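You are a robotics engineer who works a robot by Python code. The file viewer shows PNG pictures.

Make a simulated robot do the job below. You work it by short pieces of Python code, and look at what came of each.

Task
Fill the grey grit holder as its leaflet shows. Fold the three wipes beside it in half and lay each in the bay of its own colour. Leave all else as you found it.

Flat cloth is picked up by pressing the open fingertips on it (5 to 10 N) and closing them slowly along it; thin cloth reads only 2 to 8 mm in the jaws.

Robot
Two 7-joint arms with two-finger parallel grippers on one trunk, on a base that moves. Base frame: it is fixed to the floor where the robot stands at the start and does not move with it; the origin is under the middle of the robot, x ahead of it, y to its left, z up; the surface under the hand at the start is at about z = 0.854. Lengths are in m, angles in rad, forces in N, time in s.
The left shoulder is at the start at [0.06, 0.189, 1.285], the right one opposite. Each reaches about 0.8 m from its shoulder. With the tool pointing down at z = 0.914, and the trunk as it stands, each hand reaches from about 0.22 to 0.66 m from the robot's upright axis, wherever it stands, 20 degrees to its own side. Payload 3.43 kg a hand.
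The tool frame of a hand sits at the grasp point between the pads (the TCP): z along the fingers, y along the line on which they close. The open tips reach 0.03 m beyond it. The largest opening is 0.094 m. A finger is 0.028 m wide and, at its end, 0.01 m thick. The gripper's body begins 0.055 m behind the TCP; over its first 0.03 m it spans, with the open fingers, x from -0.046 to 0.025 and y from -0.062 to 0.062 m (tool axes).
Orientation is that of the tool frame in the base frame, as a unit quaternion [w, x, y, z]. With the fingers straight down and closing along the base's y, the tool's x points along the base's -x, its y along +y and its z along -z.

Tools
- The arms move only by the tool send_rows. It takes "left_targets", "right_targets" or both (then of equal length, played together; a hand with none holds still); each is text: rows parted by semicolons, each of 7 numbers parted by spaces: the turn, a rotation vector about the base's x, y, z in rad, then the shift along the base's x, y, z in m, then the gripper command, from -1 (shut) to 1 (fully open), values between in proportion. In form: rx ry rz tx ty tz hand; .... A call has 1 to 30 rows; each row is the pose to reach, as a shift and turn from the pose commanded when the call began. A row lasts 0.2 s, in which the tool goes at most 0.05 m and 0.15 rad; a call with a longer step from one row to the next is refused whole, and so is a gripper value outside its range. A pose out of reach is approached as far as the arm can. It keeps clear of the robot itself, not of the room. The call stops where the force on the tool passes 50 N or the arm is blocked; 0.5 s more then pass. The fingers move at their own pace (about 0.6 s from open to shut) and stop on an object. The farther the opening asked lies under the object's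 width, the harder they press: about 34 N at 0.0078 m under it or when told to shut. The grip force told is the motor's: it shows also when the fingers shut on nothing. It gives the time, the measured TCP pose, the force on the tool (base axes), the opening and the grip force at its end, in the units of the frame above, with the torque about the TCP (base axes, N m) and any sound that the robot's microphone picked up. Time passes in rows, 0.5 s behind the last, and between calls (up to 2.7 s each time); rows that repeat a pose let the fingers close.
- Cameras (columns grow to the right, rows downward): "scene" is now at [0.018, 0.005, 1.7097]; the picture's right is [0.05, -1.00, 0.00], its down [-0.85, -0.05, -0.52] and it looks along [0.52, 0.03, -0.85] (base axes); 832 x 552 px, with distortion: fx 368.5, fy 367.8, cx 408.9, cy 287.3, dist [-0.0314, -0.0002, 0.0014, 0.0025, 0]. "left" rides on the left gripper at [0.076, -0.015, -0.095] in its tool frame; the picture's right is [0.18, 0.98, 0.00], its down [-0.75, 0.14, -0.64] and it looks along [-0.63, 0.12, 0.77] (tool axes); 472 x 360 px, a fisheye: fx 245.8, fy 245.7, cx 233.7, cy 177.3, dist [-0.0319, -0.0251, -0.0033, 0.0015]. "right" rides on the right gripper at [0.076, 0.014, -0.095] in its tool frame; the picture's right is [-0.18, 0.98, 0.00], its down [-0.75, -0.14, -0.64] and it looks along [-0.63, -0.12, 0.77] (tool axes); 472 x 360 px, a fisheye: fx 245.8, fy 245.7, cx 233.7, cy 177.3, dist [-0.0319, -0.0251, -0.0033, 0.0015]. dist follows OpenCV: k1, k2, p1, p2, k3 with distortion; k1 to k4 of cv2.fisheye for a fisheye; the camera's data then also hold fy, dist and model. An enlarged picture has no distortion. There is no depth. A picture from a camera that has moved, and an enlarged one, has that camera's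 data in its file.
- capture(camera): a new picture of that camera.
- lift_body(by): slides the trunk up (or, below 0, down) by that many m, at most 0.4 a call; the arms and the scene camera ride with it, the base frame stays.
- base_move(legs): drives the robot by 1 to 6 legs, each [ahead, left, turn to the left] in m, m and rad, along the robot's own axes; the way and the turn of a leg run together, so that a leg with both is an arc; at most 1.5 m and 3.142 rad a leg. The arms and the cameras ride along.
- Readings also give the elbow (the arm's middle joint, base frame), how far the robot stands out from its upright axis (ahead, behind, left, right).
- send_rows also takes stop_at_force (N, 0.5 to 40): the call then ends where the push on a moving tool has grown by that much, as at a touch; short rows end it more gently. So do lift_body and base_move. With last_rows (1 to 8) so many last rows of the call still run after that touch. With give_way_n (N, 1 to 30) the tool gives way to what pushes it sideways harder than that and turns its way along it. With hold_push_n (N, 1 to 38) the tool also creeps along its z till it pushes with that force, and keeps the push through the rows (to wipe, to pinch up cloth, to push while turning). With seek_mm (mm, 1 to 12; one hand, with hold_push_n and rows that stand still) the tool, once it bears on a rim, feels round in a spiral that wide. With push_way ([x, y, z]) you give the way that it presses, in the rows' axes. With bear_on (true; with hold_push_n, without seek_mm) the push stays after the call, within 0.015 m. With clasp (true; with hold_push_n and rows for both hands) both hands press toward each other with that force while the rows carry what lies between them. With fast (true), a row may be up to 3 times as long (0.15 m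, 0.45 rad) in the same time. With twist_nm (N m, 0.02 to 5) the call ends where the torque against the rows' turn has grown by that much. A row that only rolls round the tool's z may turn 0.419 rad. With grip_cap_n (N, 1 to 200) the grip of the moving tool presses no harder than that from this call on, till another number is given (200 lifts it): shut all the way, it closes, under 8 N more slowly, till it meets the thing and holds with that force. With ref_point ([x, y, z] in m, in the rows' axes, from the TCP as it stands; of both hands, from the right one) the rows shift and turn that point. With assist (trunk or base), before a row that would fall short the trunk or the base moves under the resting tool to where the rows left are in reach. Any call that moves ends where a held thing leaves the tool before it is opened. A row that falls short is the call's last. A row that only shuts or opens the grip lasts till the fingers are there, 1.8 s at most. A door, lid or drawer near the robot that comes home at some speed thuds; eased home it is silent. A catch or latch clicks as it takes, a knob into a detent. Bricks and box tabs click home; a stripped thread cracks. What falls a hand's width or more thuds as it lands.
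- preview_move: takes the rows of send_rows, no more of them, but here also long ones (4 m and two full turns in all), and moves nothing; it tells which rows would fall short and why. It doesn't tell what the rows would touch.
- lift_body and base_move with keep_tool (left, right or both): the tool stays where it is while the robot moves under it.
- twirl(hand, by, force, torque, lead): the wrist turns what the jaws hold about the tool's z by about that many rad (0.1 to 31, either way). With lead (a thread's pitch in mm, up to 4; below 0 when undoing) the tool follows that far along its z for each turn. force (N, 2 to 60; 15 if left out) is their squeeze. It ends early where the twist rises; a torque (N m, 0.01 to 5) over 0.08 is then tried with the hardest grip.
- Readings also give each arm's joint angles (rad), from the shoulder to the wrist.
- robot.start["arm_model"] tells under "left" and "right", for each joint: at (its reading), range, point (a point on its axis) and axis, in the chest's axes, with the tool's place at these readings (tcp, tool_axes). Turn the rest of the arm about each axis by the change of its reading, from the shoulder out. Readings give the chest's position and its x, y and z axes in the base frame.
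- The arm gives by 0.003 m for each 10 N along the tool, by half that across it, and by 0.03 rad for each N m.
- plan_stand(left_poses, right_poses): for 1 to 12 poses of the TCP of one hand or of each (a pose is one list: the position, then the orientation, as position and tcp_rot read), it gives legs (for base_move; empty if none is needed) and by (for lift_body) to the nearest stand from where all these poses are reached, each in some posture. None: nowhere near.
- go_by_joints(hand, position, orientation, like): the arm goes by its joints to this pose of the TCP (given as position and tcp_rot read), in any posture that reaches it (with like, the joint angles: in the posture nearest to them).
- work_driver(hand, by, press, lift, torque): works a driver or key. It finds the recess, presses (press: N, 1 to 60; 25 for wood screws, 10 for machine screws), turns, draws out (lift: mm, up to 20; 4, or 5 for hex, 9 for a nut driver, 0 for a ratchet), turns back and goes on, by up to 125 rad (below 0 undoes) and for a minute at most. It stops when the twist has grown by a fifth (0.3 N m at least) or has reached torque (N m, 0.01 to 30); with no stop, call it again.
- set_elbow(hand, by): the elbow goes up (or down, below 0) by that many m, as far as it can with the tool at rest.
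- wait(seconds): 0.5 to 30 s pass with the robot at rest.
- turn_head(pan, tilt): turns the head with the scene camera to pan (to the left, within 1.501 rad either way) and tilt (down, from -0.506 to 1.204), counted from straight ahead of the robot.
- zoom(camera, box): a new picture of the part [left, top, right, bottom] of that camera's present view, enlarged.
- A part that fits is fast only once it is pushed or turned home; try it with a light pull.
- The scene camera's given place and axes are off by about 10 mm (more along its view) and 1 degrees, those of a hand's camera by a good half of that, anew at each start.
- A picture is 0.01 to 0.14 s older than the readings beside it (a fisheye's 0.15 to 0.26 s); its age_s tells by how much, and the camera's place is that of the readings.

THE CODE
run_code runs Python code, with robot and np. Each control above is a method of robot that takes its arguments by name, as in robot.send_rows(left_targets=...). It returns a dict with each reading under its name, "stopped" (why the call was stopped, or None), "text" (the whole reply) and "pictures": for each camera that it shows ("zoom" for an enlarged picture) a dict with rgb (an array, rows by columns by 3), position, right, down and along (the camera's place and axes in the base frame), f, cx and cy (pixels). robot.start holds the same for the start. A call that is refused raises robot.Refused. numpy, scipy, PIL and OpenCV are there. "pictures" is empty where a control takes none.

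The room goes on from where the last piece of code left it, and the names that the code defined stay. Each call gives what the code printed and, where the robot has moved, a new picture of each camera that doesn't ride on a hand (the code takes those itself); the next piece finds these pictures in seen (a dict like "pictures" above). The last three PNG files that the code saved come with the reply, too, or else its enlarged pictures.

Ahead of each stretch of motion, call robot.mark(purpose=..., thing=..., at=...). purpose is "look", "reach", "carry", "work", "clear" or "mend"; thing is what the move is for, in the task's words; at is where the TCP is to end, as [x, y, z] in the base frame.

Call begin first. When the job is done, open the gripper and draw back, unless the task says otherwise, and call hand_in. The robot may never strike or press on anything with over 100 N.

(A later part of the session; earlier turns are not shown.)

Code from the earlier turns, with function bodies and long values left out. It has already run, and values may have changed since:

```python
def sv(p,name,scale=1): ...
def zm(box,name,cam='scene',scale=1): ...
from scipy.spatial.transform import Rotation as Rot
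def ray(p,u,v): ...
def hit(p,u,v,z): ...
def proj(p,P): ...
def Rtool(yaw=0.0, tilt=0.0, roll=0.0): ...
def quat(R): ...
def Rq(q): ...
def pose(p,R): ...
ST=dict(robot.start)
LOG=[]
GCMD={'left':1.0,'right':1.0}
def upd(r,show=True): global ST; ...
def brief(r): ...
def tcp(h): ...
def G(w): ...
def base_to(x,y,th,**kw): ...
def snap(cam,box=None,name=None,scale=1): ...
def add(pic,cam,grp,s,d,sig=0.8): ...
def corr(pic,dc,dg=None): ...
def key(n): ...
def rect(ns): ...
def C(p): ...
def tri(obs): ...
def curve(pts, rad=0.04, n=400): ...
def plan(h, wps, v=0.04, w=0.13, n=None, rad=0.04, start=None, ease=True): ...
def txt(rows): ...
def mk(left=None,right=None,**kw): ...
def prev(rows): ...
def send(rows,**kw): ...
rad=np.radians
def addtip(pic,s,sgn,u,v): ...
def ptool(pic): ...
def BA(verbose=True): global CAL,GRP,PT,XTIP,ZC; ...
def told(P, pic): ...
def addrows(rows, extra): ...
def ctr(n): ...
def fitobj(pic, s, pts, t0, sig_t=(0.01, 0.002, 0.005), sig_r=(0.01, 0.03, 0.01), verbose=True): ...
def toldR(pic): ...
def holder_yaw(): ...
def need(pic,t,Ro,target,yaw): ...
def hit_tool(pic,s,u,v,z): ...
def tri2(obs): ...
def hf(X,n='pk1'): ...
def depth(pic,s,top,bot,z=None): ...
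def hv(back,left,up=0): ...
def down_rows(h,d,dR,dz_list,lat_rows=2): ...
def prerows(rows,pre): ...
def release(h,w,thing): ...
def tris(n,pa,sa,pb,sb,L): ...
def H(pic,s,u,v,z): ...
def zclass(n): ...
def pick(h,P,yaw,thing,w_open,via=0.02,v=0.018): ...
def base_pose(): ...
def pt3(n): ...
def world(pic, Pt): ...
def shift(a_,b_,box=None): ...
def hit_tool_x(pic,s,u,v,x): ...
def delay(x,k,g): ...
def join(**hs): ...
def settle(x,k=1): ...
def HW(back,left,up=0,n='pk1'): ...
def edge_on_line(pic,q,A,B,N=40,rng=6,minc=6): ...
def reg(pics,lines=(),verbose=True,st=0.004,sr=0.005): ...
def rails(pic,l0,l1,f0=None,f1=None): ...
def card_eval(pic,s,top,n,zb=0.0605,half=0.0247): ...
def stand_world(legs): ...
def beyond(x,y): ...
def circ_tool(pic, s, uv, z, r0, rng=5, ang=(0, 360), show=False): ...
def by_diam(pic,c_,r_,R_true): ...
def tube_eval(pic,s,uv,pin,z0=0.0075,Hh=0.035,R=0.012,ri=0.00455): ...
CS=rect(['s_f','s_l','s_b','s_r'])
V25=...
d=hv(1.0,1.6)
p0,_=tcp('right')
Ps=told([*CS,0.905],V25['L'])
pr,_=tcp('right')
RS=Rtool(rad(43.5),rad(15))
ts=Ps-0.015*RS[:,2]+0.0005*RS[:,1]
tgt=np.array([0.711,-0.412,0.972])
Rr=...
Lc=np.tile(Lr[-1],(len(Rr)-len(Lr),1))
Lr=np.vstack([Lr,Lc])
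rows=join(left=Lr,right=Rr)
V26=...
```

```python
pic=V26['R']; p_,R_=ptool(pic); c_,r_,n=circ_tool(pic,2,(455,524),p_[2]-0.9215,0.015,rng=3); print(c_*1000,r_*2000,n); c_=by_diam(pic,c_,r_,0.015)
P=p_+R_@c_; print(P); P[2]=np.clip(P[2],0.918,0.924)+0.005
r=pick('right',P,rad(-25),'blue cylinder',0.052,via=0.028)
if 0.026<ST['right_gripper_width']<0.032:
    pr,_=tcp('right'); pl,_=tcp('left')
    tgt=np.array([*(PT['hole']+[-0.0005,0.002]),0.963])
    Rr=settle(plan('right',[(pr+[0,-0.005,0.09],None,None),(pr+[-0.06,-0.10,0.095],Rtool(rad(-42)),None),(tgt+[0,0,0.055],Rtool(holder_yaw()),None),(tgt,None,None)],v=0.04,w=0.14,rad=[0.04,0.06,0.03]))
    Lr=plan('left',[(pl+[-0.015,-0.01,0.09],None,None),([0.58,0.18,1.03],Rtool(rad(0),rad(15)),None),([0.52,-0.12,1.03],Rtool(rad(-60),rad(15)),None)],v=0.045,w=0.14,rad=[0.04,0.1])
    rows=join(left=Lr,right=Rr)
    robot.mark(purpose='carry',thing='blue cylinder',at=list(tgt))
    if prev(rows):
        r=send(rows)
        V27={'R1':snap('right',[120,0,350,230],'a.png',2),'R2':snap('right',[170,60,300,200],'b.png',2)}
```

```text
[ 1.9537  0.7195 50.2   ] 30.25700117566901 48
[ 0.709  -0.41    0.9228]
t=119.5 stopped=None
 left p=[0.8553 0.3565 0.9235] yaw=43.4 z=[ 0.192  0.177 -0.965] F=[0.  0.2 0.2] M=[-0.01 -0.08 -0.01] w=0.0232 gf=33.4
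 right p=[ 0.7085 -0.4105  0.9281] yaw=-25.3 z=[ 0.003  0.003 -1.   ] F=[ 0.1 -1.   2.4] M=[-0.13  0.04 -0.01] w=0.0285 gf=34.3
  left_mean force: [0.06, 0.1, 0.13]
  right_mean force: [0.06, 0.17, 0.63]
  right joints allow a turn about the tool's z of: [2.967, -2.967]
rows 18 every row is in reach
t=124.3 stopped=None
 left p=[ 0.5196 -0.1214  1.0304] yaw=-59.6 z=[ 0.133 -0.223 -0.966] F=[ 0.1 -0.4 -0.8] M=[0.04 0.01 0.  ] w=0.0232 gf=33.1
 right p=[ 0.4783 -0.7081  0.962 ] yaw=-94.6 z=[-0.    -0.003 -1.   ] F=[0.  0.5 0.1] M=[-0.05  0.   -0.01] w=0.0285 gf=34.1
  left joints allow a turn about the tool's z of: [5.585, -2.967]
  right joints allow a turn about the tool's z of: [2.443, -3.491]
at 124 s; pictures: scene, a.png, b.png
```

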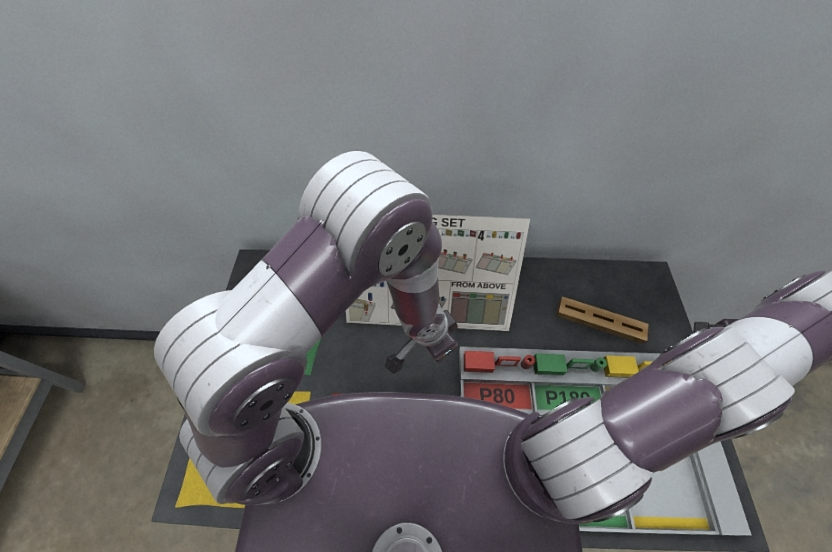

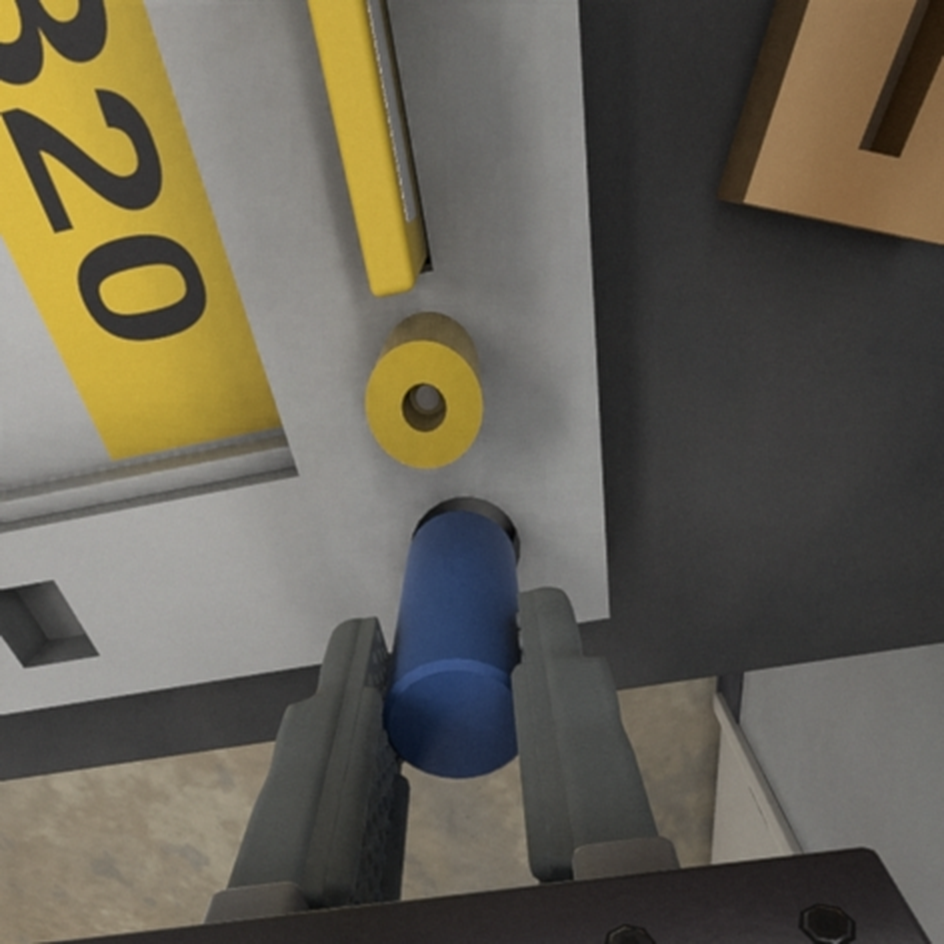

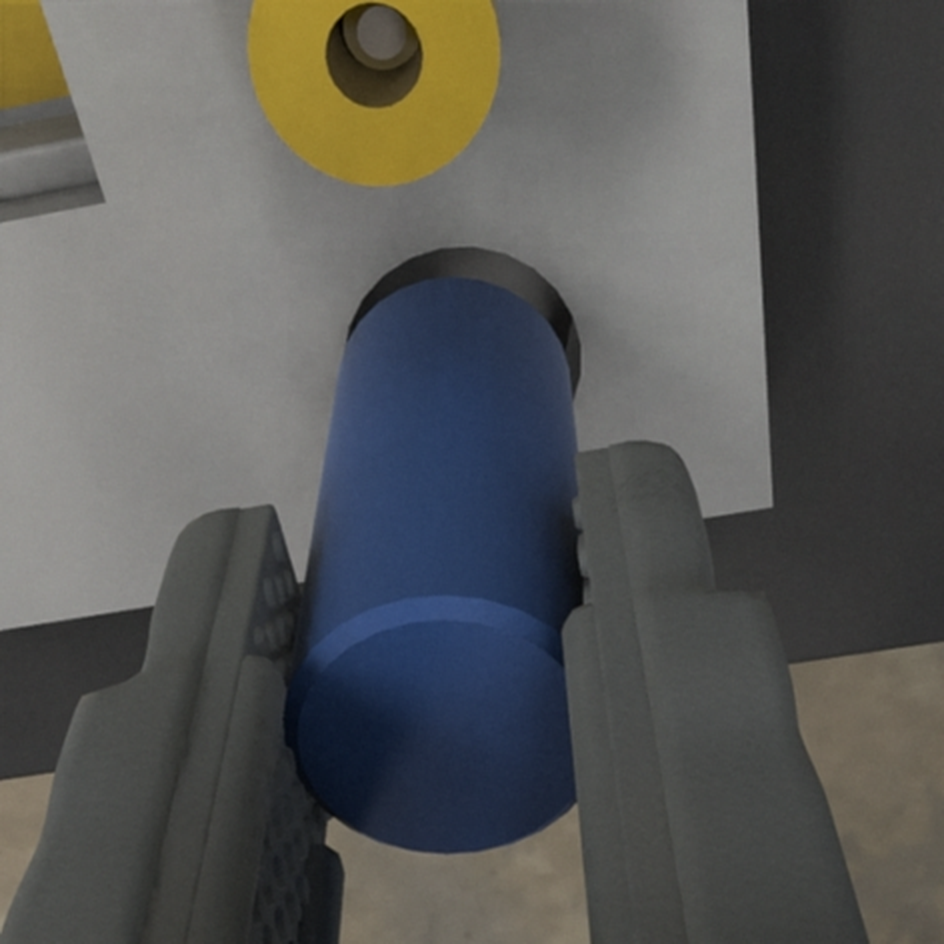

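```python
reg([(V27['R1'],2,dict(sl3_br=(433,270),rail_br=(609,617),in_br=(299,475),sq_bl=(54,580),sq_br=(99,656),sq_fr=(23,668),k_fr=(744,203))),(V27['R2'],2,dict(in_br=(105,203),rail_br=(772,506)))],rails(V27['R1'],-385,-515,-390,-455))
pic=V27['R2']; p_,R_=ptool(pic)
Ht=R_.T@(told(pt3('hole'),pic)-p_); print('hole in tool',Ht*1000)
q=corr(pic,CAL['right']); uh=proj(q,p_+R_@Ht)[0]
ch,rh,n=circ_tool(pic,1,uh,Ht[2],0.0162,rng=3,ang=(-55,95)); print('hole fit',ch*1000,rh*2000,n)
ct,rt,n=circ_tool(pic,2,(440,724),0.0068,0.015,rng=3,ang=(-50,50)); print('top',ct*1000,rt*2000,n)
ct2,rt2,n=circ_tool(pic,2,(440,724),0.0068,0.015,rng=3,ang=(130,230)); print('top far',ct2*1000,rt2*2000,n,'near/far',(ct[0]+rt)*1000,(ct2[0]-rt2)*1000)
for zb in(0.072,0.074):
    ub=proj(q,p_+R_@np.array([0.0005,0.0004,zb]))[0]
    cb,rb,n=circ_tool(pic,1,ub,zb,0.015,rng=5,ang=(-60,60)); bot=np.array([cb[0]+rb-0.015,cb[1],zb]); print('bottom',bot*1000,rb*2000,n,(hf(world(pic,bot))-hf(pt3('hole'))).round(1))
```

```text
right reg [-1.4 -1.8  0.3 -3.7 -1.8 -0. ] pt res [-0.1 -0.2 -0.1  0.2 -0.2  0.1 -0.2  0.3  0.8  0.2  0.9  0.4  0.5  0.2 -0.5 -1.5  0.   0.1] edges 31 med 0.24
hole in tool [ 0.905   1.8906 86.1325]
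hole fit [ 0.9695  1.9555 86.1325] 31.615097249404137 48
top [ 0.2374 -0.6951  6.8   ] 30.51436493080987 18
top far [-0.3823 -0.3069  6.8   ] 29.4480846645684 48 near/far 15.49459925536026 -15.106334725351093
bottom [ 2.9169  0.0765 72.    ] 25.66310771246975 24 [-1.9  2.1 14.1]
bottom [ 2.3509  0.2219 74.    ] 26.836136998825673 25 [-1.7  1.5 12.1]
at 124 s; pictures: none, as the robot has not moved
```

```python
d=hv(1.6,-0.9)
p0,_=tcp('right')
robot.mark(purpose='carry',thing='blue cylinder',at=list(p0+d+[0,0,-0.027]))
r=send(down_rows('right',d,[0,0,0],[2,3,2.5,2.5,2.5,3,3.5,3.5,3,2,2,1.5,1.5],lat_rows=2),stop_at_force=4)
print('moved',(tcp('right')[0]-p0)*1000, d*1000)
p=snap('right',[170,60,300,200],'a.png',1)
```

```text
t=127.2 stopped=stopped in row 12 (right hand): the force on the tool changed by as much as was asked; the commanded pose now lies on the row's line, as far along as the tool got
 left p=[ 0.5196 -0.1215  1.0304] yaw=-59.6 z=[ 0.134 -0.221 -0.966] F=[ 0.3 -0.5 -0.9] M=[ 0.05  0.04 -0.01] w=0.0232 gf=33.2
 right p=[ 0.4799 -0.7091  0.9357] yaw=-94.6 z=[ 0.  0. -1.] F=[0.4 0.3 1.4] M=[-0.03  0.   -0.01] w=0.0285 gf=34.7
  right joints allow a turn about the tool's z of: [2.443, -3.491]
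  stopped in row 12 (right hand): the force on the tool changed by as much as was asked; the commanded pose now lies on the row's line, as far along as the tool got
moved [  1.6  -1.  -26.3] [ 1.5179 -1.0325  0.    ]
at 127 s; pictures: scene, a.png
```

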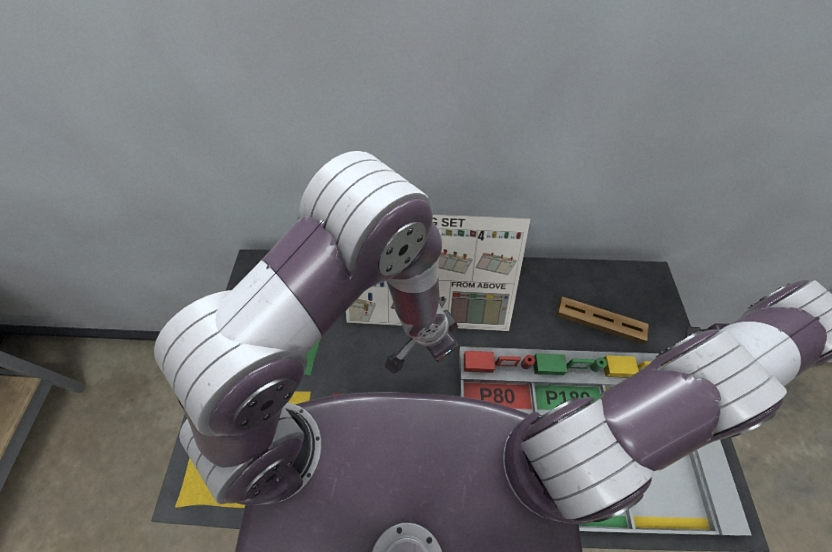

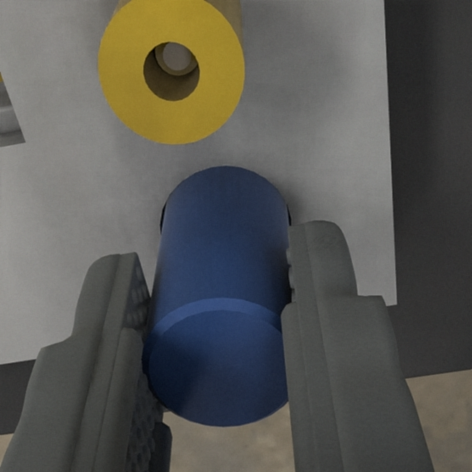

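```python
pr,_=tcp('right')
GCMD['right']=G(0.05)
Rr=delay(plan('right',[(pr+[0,0,0.085],None,None),([0.43,-0.62,1.04],Rtool(rad(-70)),None)],rad=0.04,v=0.038),1,G(0.05))
robot.mark(purpose='clear',thing='blue cylinder',at=[0.43,-0.62,1.04])
r=send({'right':Rr})
robot.mark(purpose='carry',thing='square stick',at=[0.37,-0.48,1.03])
r=base_to(0.12,-0.31,rad(-25))
RS2=Rtool(holder_yaw(),rad(15))
# stick bottom centre in the tool frame, from the grasp
pg,Rg=ptool(V26['L']); Tb=Rg.T@(told([*CS,ZC['tab']],V25['L'])-pg); Tb[1]=-0.0005; print(Tb*1000)
tgt=np.array([*(ctr('sq')+[0.002,-0.003]),ZC['rail']+0.003+0.012])-RS2@Tb; print(tgt)
Lr=settle(plan('left',[(tgt+[0,0.005,0.05],RS2,None),(tgt,None,None)],v=0.035,rad=0.03))
prev({'left':Lr})
```

```text
t=129.5 stopped=None
 left p=[ 0.5193 -0.1216  1.0305] yaw=-59.6 z=[ 0.134 -0.221 -0.966] F=[ 0.3 -0.3 -0.8] M=[ 0.03  0.04 -0.01] w=0.0232 gf=32.7
 right p=[ 0.4297 -0.62    1.0402] yaw=-70.0 z=[ 0.002 -0.001 -1.   ] F=[0.  0.2 0.1] M=[-0.03 -0.02  0.  ] w=0.0498 gf=0.1
  right joints allow a turn about the tool's z of: [2.967, -2.967]
t=132.0 stopped=None
 left p=[ 0.373  -0.4773  1.0304] yaw=-78.9 z=[ 0.053 -0.251 -0.966] F=[ 0.1 -0.7 -0.7] M=[ 0.07  0.02 -0.01] w=0.0232 gf=33.0
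 right p=[ 0.1235 -0.9182  1.0394] yaw=-89.6 z=[ 0.001  0.004 -1.   ] F=[0.  0.  0.4] M=[ 0.   -0.02 -0.01] w=0.0498 gf=0.1
base [0.1215, -0.3081, -0.429] chest [0.1234, -0.313, 1.2904]
[14.3524 -0.5    65.0313]
[ 0.3477 -0.699   0.958 ]
rows 10 left hand would fall short: row 7, 8, 9, 10 (row 7: joint 5 at its end (1 is at the shoulder); short by 0.031 m and 0.035 rad; another posture of the arm reaches the last pose; with assist the robot looks for a place from which the rows are in reach)
at 132 s; pictures: scene
```

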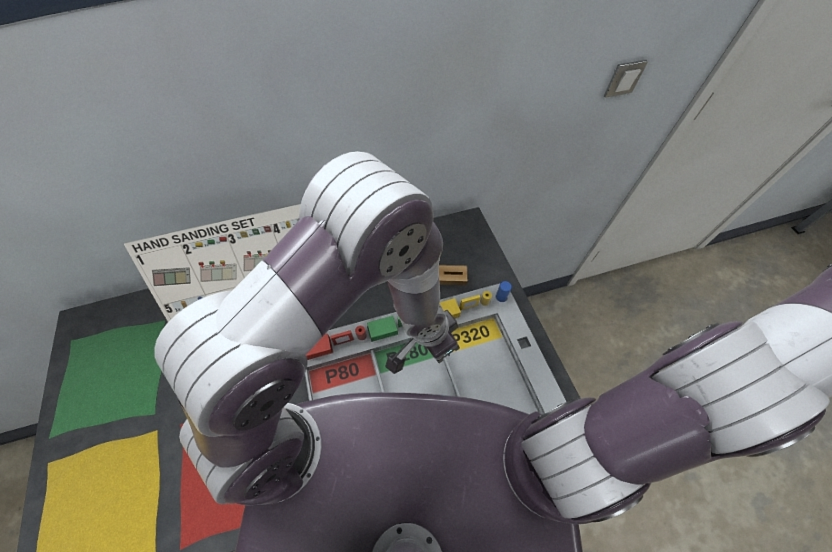

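```python
print(ST['left_joint angles'],ST['right_joint angles'])
AM=robot.start['arm_model']
def chest():
    A=np.array(ST['chest axes'],float); U,_,Vt=np.linalg.svd(A); return np.array(ST['chest position'],float),U@Vt
def fk(h,q,ch=None,pts=False):
    m=AM[h]; R=np.eye(3); t=np.zeros(3); P=[]
    for i in range(7):
        a_=np.array(m['axis'][i]); a_=a_/np.linalg.norm(a_); p=np.array(m['point'][i]); P.append(R@p+t)
        Ri=Rot.from_rotvec(a_*(q[i]-m['at'][i])).as_matrix(); t=t+R@(p-Ri@p); R=R@Ri
    T=np.array(m['tool_axes']); U,_,Vt=np.linalg.svd(T); T=U@Vt
    c_,A=chest() if ch is None else ch
    p=c_+CH(A)@(R@np.array(m['tcp'])+t); Rr=CH(A)@R@TA(T)
    if pts: return p,Rr,np.array([c_+CH(A)@x for x in P])
    return p,Rr
for nameC,CH in(('T',lambda A:A.T),('N',lambda A:A)):
    for nameT,TA in(('T',lambda A:A.T),('N',lambda A:A)):
        e=[]
        for h in('left','right'):
            p,R=fk(h,ST[h+'_joint angles']); p0,R0_=tcp(h); e.append((np.linalg.norm(p-p0).round(4),Rot.from_matrix(R@R0_.T).magnitude().round(4)))
        print(nameC,nameT,e)
for L in LOG[-8:]: print(L['clock'],L['left_joint angles'])
```

```text
[-0.757, 0.375, 0.639, 1.998, -0.354, -0.14, 0.162] [1.089, 0.677, 0.335, 1.642, 0.003, 0.487, 0.045]
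Traceback (most recent call last):
  File "code76", line 20, in <module>
    p,R=fk(h,ST[h+'_joint angles']); p0,R0_=tcp(h); e.append((np.linalg.norm(p-p0).round(4),Rot.from_matrix(R@R0_.T).magnitude().round(4)))
                                                                                            ^^^^^^^^^^^^^^^^^^^^^^^^^^^^^^^^^^^^^^^^^^
AttributeError: 'float' object has no attribute 'round'
at 132 s; pictures: none, as the robot has not moved
```

```python
for nameC,CH in(('T',lambda A:A.T),('N',lambda A:A)):
    for nameT,TA in(('T',lambda A:A.T),('N',lambda A:A)):
        e=[]
        for h in('left','right'):
            p,R=fk(h,ST[h+'_joint angles']); p0,R0_=tcp(h); e.append((round(float(np.linalg.norm(p-p0)),4),round(float(Rot.from_matrix(R@R0_.T).magnitude()),4)))
        print(nameC,nameT,e)
for L in LOG[-8:]: print(L['clock'],L['left_joint angles'])
```

```text
T T [(0.0016, 0.0032), (0.0017, 0.0029)]
T N [(0.0016, 0.0141), (0.0017, 0.0093)]
N T [(0.2445, 0.8515), (0.4987, 0.8532)]
N N [(0.2445, 0.8515), (0.4987, 0.8533)]
110.4 [0.422, 1.19, 0.295, 0.843, -0.194, 0.583, 0.583]
113.6 [0.422, 1.189, 0.297, 0.843, -0.194, 0.583, 0.583]
117.8 [0.436, 1.405, 0.209, 0.67, -0.171, 0.618, 0.539]
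119.5 [0.436, 1.407, 0.209, 0.67, -0.173, 0.618, 0.541]
124.3 [-0.754, 0.375, 0.641, 2.0, -0.356, -0.141, 0.162]
127.2 [-0.756, 0.375, 0.641, 1.998, -0.356, -0.141, 0.162]
129.5 [-0.756, 0.375, 0.639, 1.998, -0.356, -0.14, 0.162]
132.0 [-0.757, 0.375, 0.639, 1.998, -0.354, -0.14, 0.162]
at 132 s; pictures: none, as the robot has not moved
```

```python
CH=lambda A:A.T; TA=lambda A:A.T
def shoulder(h):
    c_,A=chest(); return c_+A.T@np.array([0.0584,0.1882 if h=='left' else -0.1894,0.0005])
pl,_=tcp('left'); sh=shoulder('left')
def dirto(p): return np.arctan2(p[1]-sh[1],p[0]-sh[0])
top=tgt+[0,0.005,0.05]
w1=pl+(top-pl)*0.2; w2=pl+(top-pl)*0.65
print(np.degrees([dirto(pl),dirto(w1),dirto(w2),dirto(tgt)]))
Lr=settle(plan('left',[(w1,Rtool(dirto(w1),rad(15)),None),(w2,Rtool(dirto(w2),rad(15)),None),(top,RS2,None),(tgt,None,None)],v=0.033,rad=[0.01,0.01,0.03]))
robot.mark(purpose='carry',thing='square stick',at=list(tgt))
if prev({'left':Lr}):
    r=send({'left':Lr}); print(ST['left_joint angles'])
    V28={'R1':snap('left',[120,20,350,250],'a.png',2),'R2':snap('left',[175,60,295,180],'b.png',2)}
    u,v=proj(C(snap('scene')),[*ctr('sq'),0.885])[0]; print(u,v)
    V28['S']=snap('scene',[u-45,v-30,u+45,v+30],'c.png',1.5)
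```

```text
[-69.1507 -72.2509 -77.2685 -80.069 ]
rows 11 every row is in reach
t=134.7 stopped=None
 left p=[ 0.3476 -0.6979  0.9575] yaw=-95.1 z=[-0.021 -0.256 -0.966] F=[ 0.3 -0.4 -0.9] M=[ 0.03  0.04 -0.02] w=0.0232 gf=33.2
 right p=[ 0.1245 -0.9169  1.0397] yaw=-89.5 z=[ 0.001  0.001 -1.   ] F=[0.  0.  0.2] M=[-0.01 -0.01  0.  ] w=0.0498 gf=0.1
  left joints allow a turn about the tool's z of: [2.443, -3.491]
[-0.948, 1.115, 0.257, 1.152, 0.201, 0.37, -0.464]
525.2427970799513 341.63093120425356
at 135 s; pictures: scene, a.png, b.png, c.png
```

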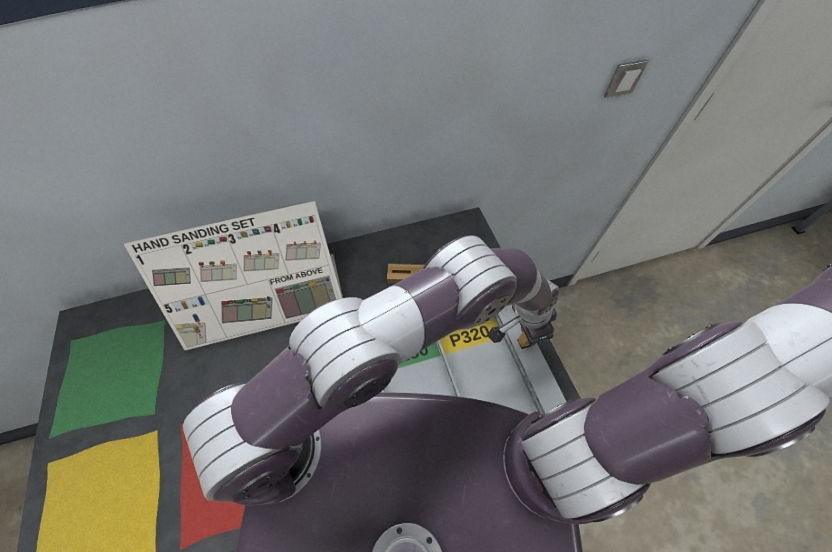

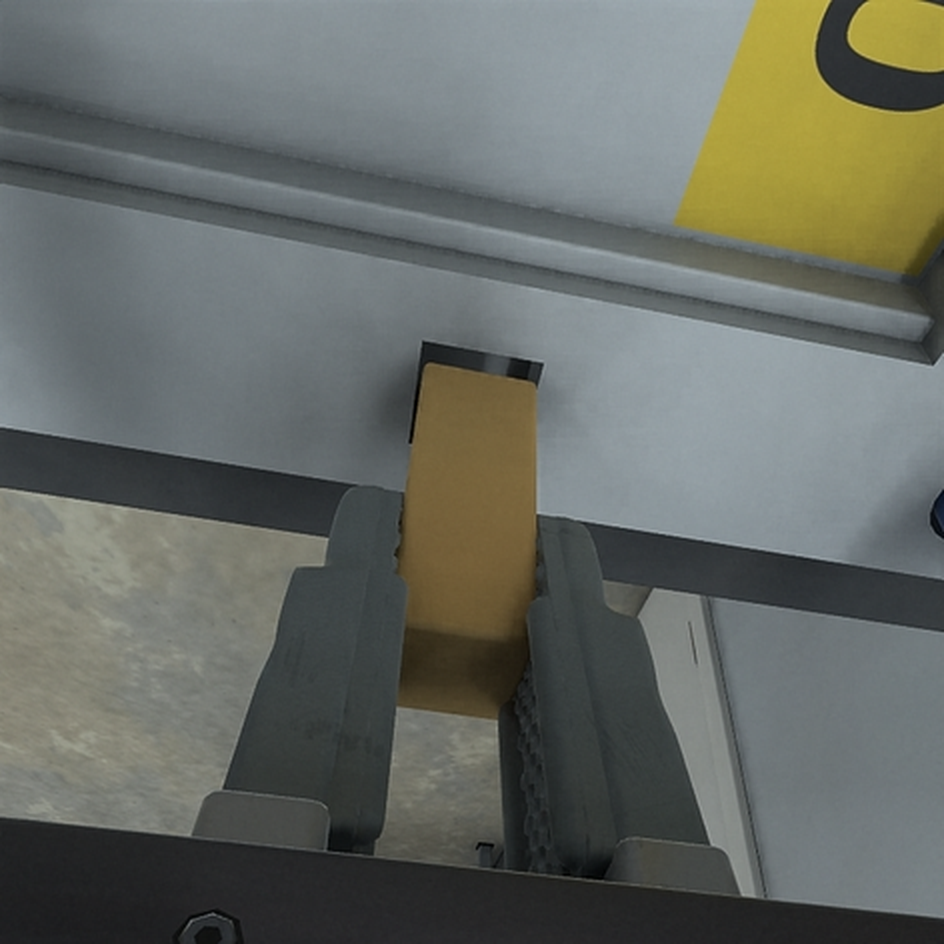

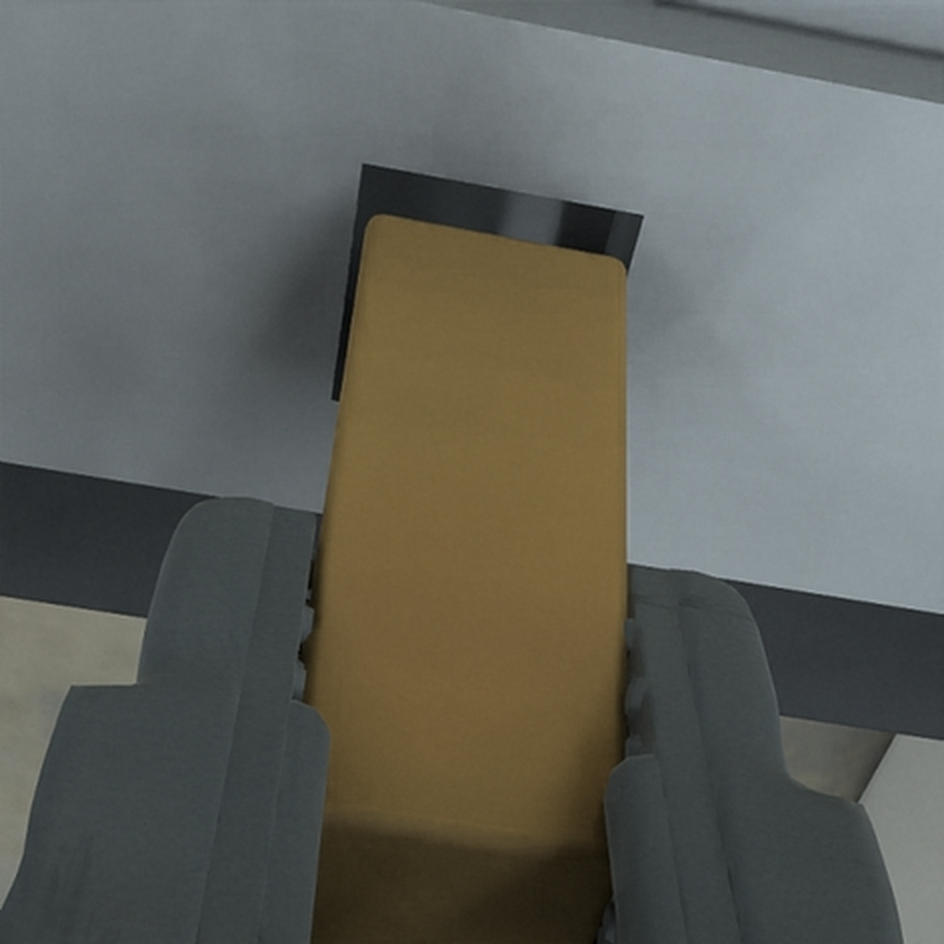

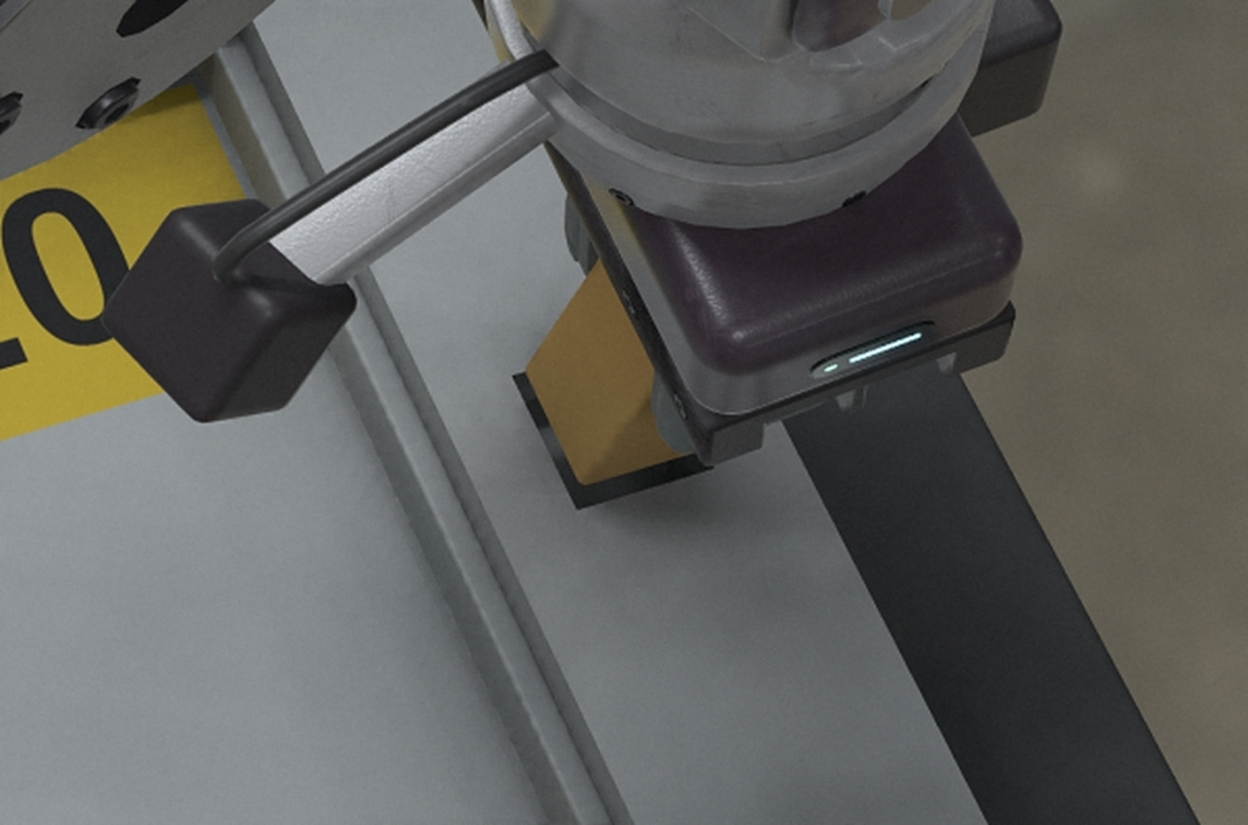

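```python
reg([(V28['R1'],2,dict(sq_fl=(422,341),sq_bl=(544,363),sq_fr=(409,442),in_br=(936,365))),(V28['R2'],2,dict(sq_fl=(362,163),sq_bl=(644,214),sq_fr=(331,399)))],[(V28['R1'],HW(-50,-461.4),HW(-220,-461.4)),(V28['R1'],HW(-170,-519.6),HW(-250,-519.6)),(V28['R1'],HW(-10,-519.6),HW(-90,-519.6))])
pic=V28['R2']; Bw=world(pic,Tb); print('predicted bottom',hf(Bw,'sq').round(1))
for up in(0.008,0.010,0.012):
    print(up,[hf(H(pic,2,u,v,ZC['rail']+up),'sq').round(1) for u,v in[(369,212),(627,258)]])
reg([(V28['S'],1.5,dict(sq_bl=(512,376),sq_fl=(578,509),sq_fr=(713,467)))],[(V28['S'],HW(-150,-461.4),HW(-200,-461.4)),(V28['S'],HW(-150,-519.6),HW(-200,-519.6))],st=0.002,sr=0.003)
for up in(0.008,0.010,0.012):
    print(up,[hf(H(V28['S'],1.5,u,v,ZC['rail']+up),'sq').round(1) for u,v in[(524,371),(583,487)]])
```

```text
left reg [-2.1  4.4 -3.6 -4.7  0.6 -0.1] pt res [-0.   1.  -0.6  0.8  0.2  0.9 -0.3 -0.  -0.1  2.7 -1.5  2.1  1.   1. ] edges 47 med 0.05
predicted bottom [-0.3  2.  11.3]
0.008 [array([-12.2,  14.1,   8. ]), array([11.6, 14.1,  8. ])]
0.01 [array([-12.2,  15.3,  10. ]), array([11.2, 15.4, 10. ])]
0.012 [array([-12.2,  16.6,  12. ]), array([10.9, 16.7, 12. ])]
scene reg [-0.2  1.4  0.8  0.2 -0.8 -3.2] pt res [ 1.3  0.   1.1 -0.3  0.9 -0.6] edges 32 med 0.24
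0.008 [array([11.1, 14.5,  8. ]), array([-12. ,  14.2,   8. ])]
0.01 [array([10.5, 15.4, 10. ]), array([-12.6,  15. ,  10. ])]
0.012 [array([ 9.9, 16.2, 12. ]), array([-13.1,  15.8,  12. ])]
at 135 s; pictures: none, as the robot has not moved
```

```python
d=hv(0.4,-2.3)
p0,_=tcp('left')
robot.mark(purpose='carry',thing='square stick',at=list(p0+d+[0,0,-0.026]))
r=send(down_rows('left',d,[0,0,0],[1.5,2.5,2.5,2.5,2.5,3,3.5,3.5,3,2,2,1.5,1.5],lat_rows=2),stop_at_force=4)
print('moved',(tcp('left')[0]-p0)*1000, d*1000)
p=snap('left',[175,60,295,180],'a.png',1); p=snap('scene',[480,311,570,371],'b.png',1)
W0={'S':snap('scene',[20,310,260,552],'c.png',1.5)}
```

```text
t=137.5 stopped=stopped in row 12 (left hand): the force on the tool changed by as much as was asked; the commanded pose now lies on the row's line, as far along as the tool got
 left p=[ 0.3483 -0.7001  0.9314] yaw=-95.1 z=[-0.02  -0.255 -0.967] F=[ 0.  -0.4  0.1] M=[ 0.07 -0.01 -0.01] w=0.0232 gf=33.1
 right p=[ 0.1246 -0.9171  1.0397] yaw=-89.5 z=[ 0.001  0.001 -1.   ] F=[0.1 0.  0.2] M=[0. 0. 0.] w=0.0498 gf=0.1
  left joints allow a turn about the tool's z of: [2.443, -3.491]
  stopped in row 12 (left hand): the force on the tool changed by as much as was asked; the commanded pose now lies on the row's line, as far along as the tool got
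moved [  0.7  -2.2 -26.1] [ 0.2034 -2.3256  0.    ]
at 138 s; pictures: scene, a.png, b.png, c.png
```

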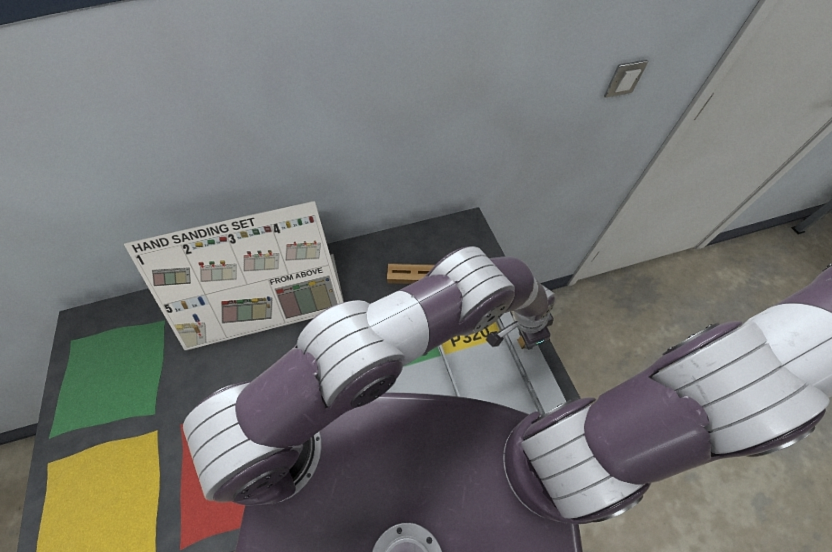

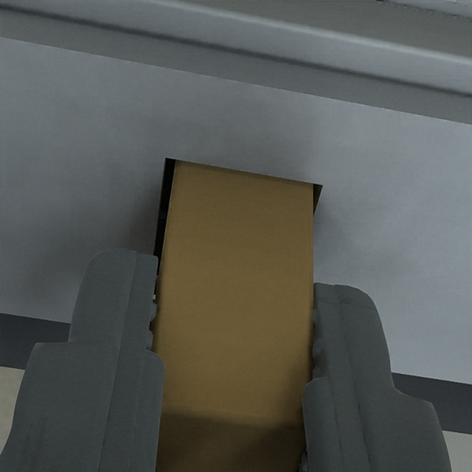

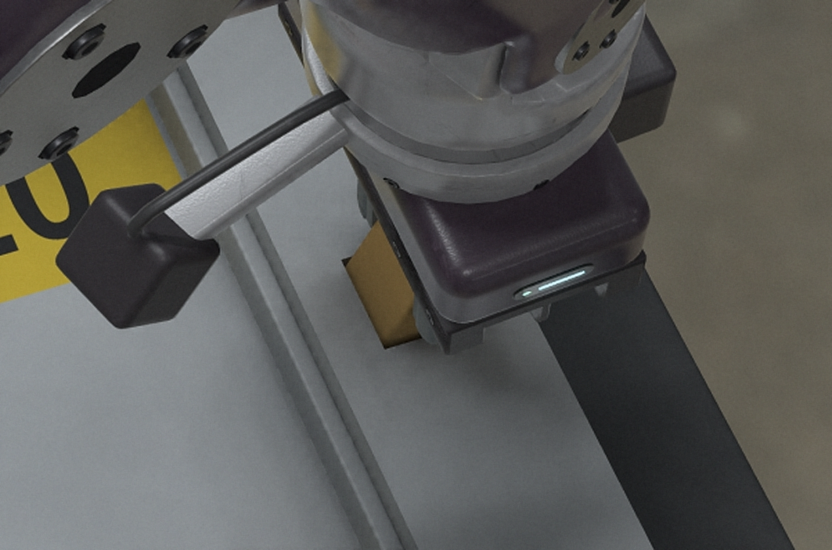

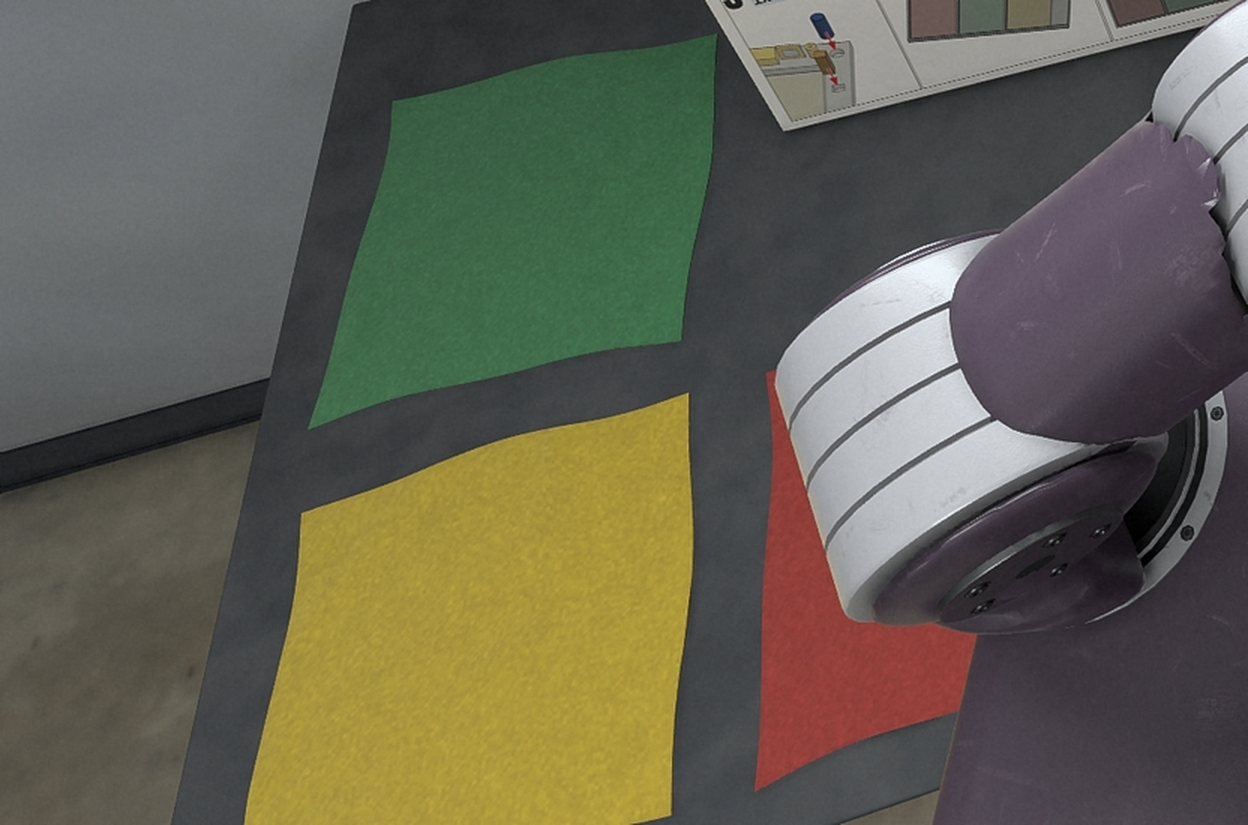

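```python
def chest_at(x,y,th,z=1.29): return np.array([x,y,z]),Rot.from_euler('z',th).as_matrix().T
def jac(h,q,ch):
    p,R=fk(h,q,ch); J=np.zeros((6,7))
    for i in range(7):
        d_=np.array(q,float); d_[i]+=1e-5; p2,R2=fk(h,d_,ch); J[:3,i]=(p2-p)/1e-5; J[3:,i]=Rot.from_matrix(R2@R.T).as_rotvec()/1e-5*0.25
    return p,R,J
def ik(h,q,P,Rt,ch,it=12):
    q=np.array(q,float); lim=np.array(AM[h]['range'])
    for _ in range(it):
        p,R,J=jac(h,q,ch); e=np.concatenate([P-p,Rot.from_matrix(Rt@R.T).as_rotvec()*0.25])
        if np.linalg.norm(e)<3e-4: break
        free=np.ones(7,bool)
        for k in range(3):
            Jf=J*free; dq=Jf.T@np.linalg.solve(Jf@Jf.T+1e-4*np.eye(6),e); bad=((q+dq<lim[:,0])|(q+dq>lim[:,1]))&free
            if not bad.any(): break
            free&=~bad
        q=np.clip(q+dq*min(1,0.3/max(np.abs(dq).max(),1e-9)),lim[:,0],lim[:,1])
    return q,np.linalg.norm(e)
def pair(c,yaw,tilt,sep=0.18):
    # c: middle between the two fingertip pairs; yaw: direction from right hand to left hand; tilt: hands lean to the left of that line
    u=np.array([np.cos(yaw),np.sin(yaw),0]); T=Rot.from_rotvec(-u*tilt).as_matrix(); out={}
    for h,sg,ps in(('left',1,yaw-np.pi),('right',-1,yaw)):
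        R=T@Rtool(ps); out[h]=(np.array(c)+sg*sep/2*u-0.03*R[:,2],R)
    return out
def segd(A,B):
    t=np.linspace(0,1,12)[:,None]; a_=np.vstack([A[i]+(A[i+1]-A[i])*t for i in range(len(A)-1)]); b_=np.vstack([B[i]+(B[i+1]-B[i])*t for i in range(len(B)-1)])
    return np.linalg.norm(a_[:,None]-b_[None],axis=2).min()
def sim(seq,q0,every=1):
    q=dict(q0)
    for i,(ch,pp,lab) in enumerate(seq):
        er={}; pts={}
        for h in q: q[h],er[h]=ik(h,q[h],*pp[h],ch); p,R,P=fk(h,q[h],ch,True); pts[h]=np.vstack([P[1:],p])
        if lab: print('%-8s'%lab,'L',q['left'].round(2),'R',q['right'].round(2),'err %.3f %.3f'%(er['left'],er['right']),'gap %.3f'%segd(pts['left'],pts['right']))
    return q
YH=holder_yaw()+np.pi/2
BAY={k:HW(-187.5,l) for k,l in(('r',-44),('g',-210),('y',-376))}; print(BAY,np.degrees(YH))
ZF=0.859
def lay_seq(bay,ch,c0,yaw0,T=rad(30)):
    seq=[]; c1=bay+hv(0,-70); c1[2]=ZF+0.13
    for t in np.linspace(0,1,10): seq.append((ch,pair(c0+(c1-c0)*t,yaw0+(YH-yaw0)*t,0),'turn%.1f'%t if t in(0,1) else ''))
    c2=bay+hv(0,35); c2[2]=ZF+0.015
    for i,t in enumerate(np.linspace(0,1,13)[1:]): seq.append((ch,pair(c1+(c2-c1)*t,YH,T*t),'lay%.2f'%t if i%2 else ''))
    return seq
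cw=np.array([0.335,0.014,0.854]); yw=rad(85.4)
for (dx,dy,th) in[(-0.33,0.25,-35),(-0.36,0.22,-30),(-0.34,0.30,-50)]:
    print('---',dx,dy,th)
    chp=chest_at(-0.09,0.03,rad(-8)); chb=chest_at(BAY['r'][0]+dx,BAY['r'][1]+dy,rad(th))
    q0={'left':np.array([-0.1,0.6,0.55,1.7,0,0.28,-1.3]),'right':np.array([-0.3,0.6,0.55,1.7,0,0.28,-1.3])}
    q=sim([(chp,pair(cw+[0,0,z],yw,0),'z%.2f'%z) for z in(0.1,0.0,0.15)],q0)
    c0=np.array([*(chb[0][:2]+Rot.from_euler('z',rad(th+8)).as_matrix()[:2,:2]@(cw[:2]-chp[0][:2])),cw[2]+0.15])
    sim(lay_seq(BAY['r'],chb,c0,yw+rad(th+8)),q)
```

```text
{'r': array([ 0.3304, -0.2491,  0.8765]), 'g': array([ 0.3163, -0.4145,  0.8765]), 'y': array([ 0.3022, -0.5799,  0.8765])} -4.866467784000039
--- -0.33 0.25 -35
z0.10    L [-0.15  0.66  0.55  1.66  0.    0.27 -1.36] R [-0.37  0.73  0.5   1.55 -0.    0.37 -1.26] err 0.000 0.000 gap 0.180
z0.00    L [-0.15  0.96  0.59  1.45  0.    0.15 -1.36] R [-0.37  1.03  0.52  1.34  0.    0.25 -1.26] err 0.000 0.000 gap 0.180
z0.15    L [-0.15  0.52  0.52  1.73  0.    0.37 -1.36] R [-0.37  0.6   0.47  1.61  0.    0.46 -1.26] err 0.000 0.000 gap 0.180
turn0.0  L [-0.15  0.52  0.52  1.73  0.    0.37 -1.36] R [-0.37  0.6   0.47  1.61  0.    0.46 -1.26] err 0.000 0.000 gap 0.180
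turn1.0  L [-0.44  1.03  0.23  1.07  0.    0.8  -2.18] R [-0.21  0.46  0.61  1.85  0.    0.23 -0.31] err 0.000 0.000 gap 0.160
lay0.17  L [-0.39  0.96  0.32  1.19  0.1   0.6  -2.3 ] R [-0.33  0.43  0.75  1.77 -0.47  0.19  0.26] err 0.000 0.000 gap 0.159
lay0.33  L [-0.34  0.9   0.41  1.28  0.28  0.43 -2.52] R [-0.45  0.34  1.02  1.57 -0.73  0.26  0.64] err 0.000 0.000 gap 0.163
lay0.50  L [-0.29  0.84  0.57  1.28  0.62  0.31 -2.91] R [-0.58  0.33  1.19  1.4  -0.85  0.35  0.88] err 0.000 0.000 gap 0.165
lay0.67  L [-0.22  0.58  1.3   0.7   0.68  0.41 -3.  ] R [-0.7   0.39  1.26  1.27 -0.91  0.44  1.04] err 0.000 0.000 gap 0.153
lay0.83  L [-0.17  0.59  1.59  0.31  0.67  0.49 -3.  ] R [-0.81  0.5   1.28  1.14 -0.91  0.54  1.15] err 0.014 0.000 gap 0.139
lay1.00  L [-0.14  0.72  1.59  0.16  0.67  0.54 -3.  ] R [-0.91  0.65  1.24  1.03 -0.89  0.64  1.22] err 0.040 0.000 gap 0.125
--- -0.36 0.22 -30
z0.10    L [-0.15  0.66  0.55  1.66  0.    0.27 -1.36] R [-0.37  0.73  0.5   1.55 -0.    0.37 -1.26] err 0.000 0.000 gap 0.180
z0.00    L [-0.15  0.96  0.59  1.45  0.    0.15 -1.36] R [-0.37  1.03  0.52  1.34  0.    0.25 -1.26] err 0.000 0.000 gap 0.180
z0.15    L [-0.15  0.52  0.52  1.73  0.    0.37 -1.36] R [-0.37  0.6   0.47  1.61  0.    0.46 -1.26] err 0.000 0.000 gap 0.180
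turn0.0  L [-0.15  0.52  0.52  1.73  0.    0.37 -1.36] R [-0.37  0.6   0.47  1.61  0.    0.46 -1.26] err 0.000 0.000 gap 0.180
turn1.0  L [-0.44  1.07  0.21  1.03  0.    0.84 -2.26] R [-0.24  0.46  0.61  1.85  0.    0.23 -0.2 ] err 0.000 0.000 gap 0.153
lay0.17  L [-0.39  0.99  0.3   1.15  0.1   0.64 -2.39] R [-0.36  0.45  0.72  1.77 -0.43  0.21  0.35] err 0.000 0.000 gap 0.151
lay0.33  L [-0.34  0.94  0.39  1.23  0.28  0.48 -2.6 ] R [-0.48  0.41  0.93  1.6  -0.69  0.28  0.71] err 0.000 0.000 gap 0.152
lay0.50  L [-0.28  0.9   0.51  1.25  0.58  0.37 -2.95] R [-0.6   0.43  1.05  1.44 -0.8   0.36  0.93] err 0.000 0.000 gap 0.153
lay0.67  L [-0.21  0.64  1.31  0.55  0.6   0.51 -3.  ] R [-0.71  0.5   1.1   1.32 -0.84  0.46  1.07] err 0.000 0.000 gap 0.137
lay0.83  L [-0.17  0.66  1.58  0.18  0.6   0.58 -3.  ] R [-0.82  0.62  1.09  1.2  -0.84  0.56  1.17] err 0.014 0.000 gap 0.121
lay1.00  L [-0.13  0.77  1.58  0.05  0.61  0.62 -3.  ] R [-0.91  0.77  1.05  1.09 -0.81  0.66  1.22] err 0.038 0.000 gap 0.106
--- -0.34 0.3 -50
z0.10    L [-0.15  0.66  0.55  1.66  0.    0.27 -1.36] R [-0.37  0.73  0.5   1.55 -0.    0.37 -1.26] err 0.000 0.000 gap 0.180
z0.00    L [-0.15  0.96  0.59  1.45  0.    0.15 -1.36] R [-0.37  1.03  0.52  1.34  0.    0.25 -1.26] err 0.000 0.000 gap 0.180
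z0.15    L [-0.15  0.52  0.52  1.73  0.    0.37 -1.36] R [-0.37  0.6   0.47  1.61  0.    0.46 -1.26] err 0.000 0.000 gap 0.180
turn0.0  L [-0.15  0.52  0.52  1.73  0.    0.37 -1.36] R [-0.37  0.6   0.47  1.61  0.    0.46 -1.26] err 0.000 0.000 gap 0.180
turn1.0  L [-0.21  1.02  0.24  1.09  0.    0.79 -2.15] R [-0.37  0.65  0.47  1.57  0.    0.45 -0.42] err 0.000 0.000 gap 0.166
lay0.17  L [-0.17  0.94  0.33  1.21  0.09  0.59 -2.26] R [-0.45  0.66  0.53  1.58 -0.24  0.35 -0.11] err 0.000 0.000 gap 0.168
lay0.33  L [-0.12  0.89  0.42  1.3   0.28  0.41 -2.48] R [-0.55  0.66  0.64  1.53 -0.55  0.33  0.28] err 0.000 0.000 gap 0.171
lay0.50  L [-0.06  0.82  0.59  1.29  0.64  0.29 -2.89] R [-0.65  0.64  0.78  1.42 -0.79  0.37  0.61] err 0.000 0.000 gap 0.173
lay0.67  L [-0.    0.56  1.31  0.72  0.7   0.38 -2.99] R [-0.75  0.67  0.89  1.3  -0.93  0.44  0.84] err 0.000 0.000 gap 0.163
lay0.83  L [ 0.05  0.56  1.59  0.37  0.7   0.46 -3.  ] R [-0.85  0.74  0.94  1.19 -1.    0.53  1.  ] err 0.014 0.000 gap 0.149
lay1.00  L [ 0.08  0.67  1.59  0.24  0.7   0.49 -3.  ] R [-0.94  0.84  0.94  1.09 -1.02  0.62  1.1 ] err 0.041 0.000 gap 0.137
at 138 s; pictures: none, as the robot has not moved
```

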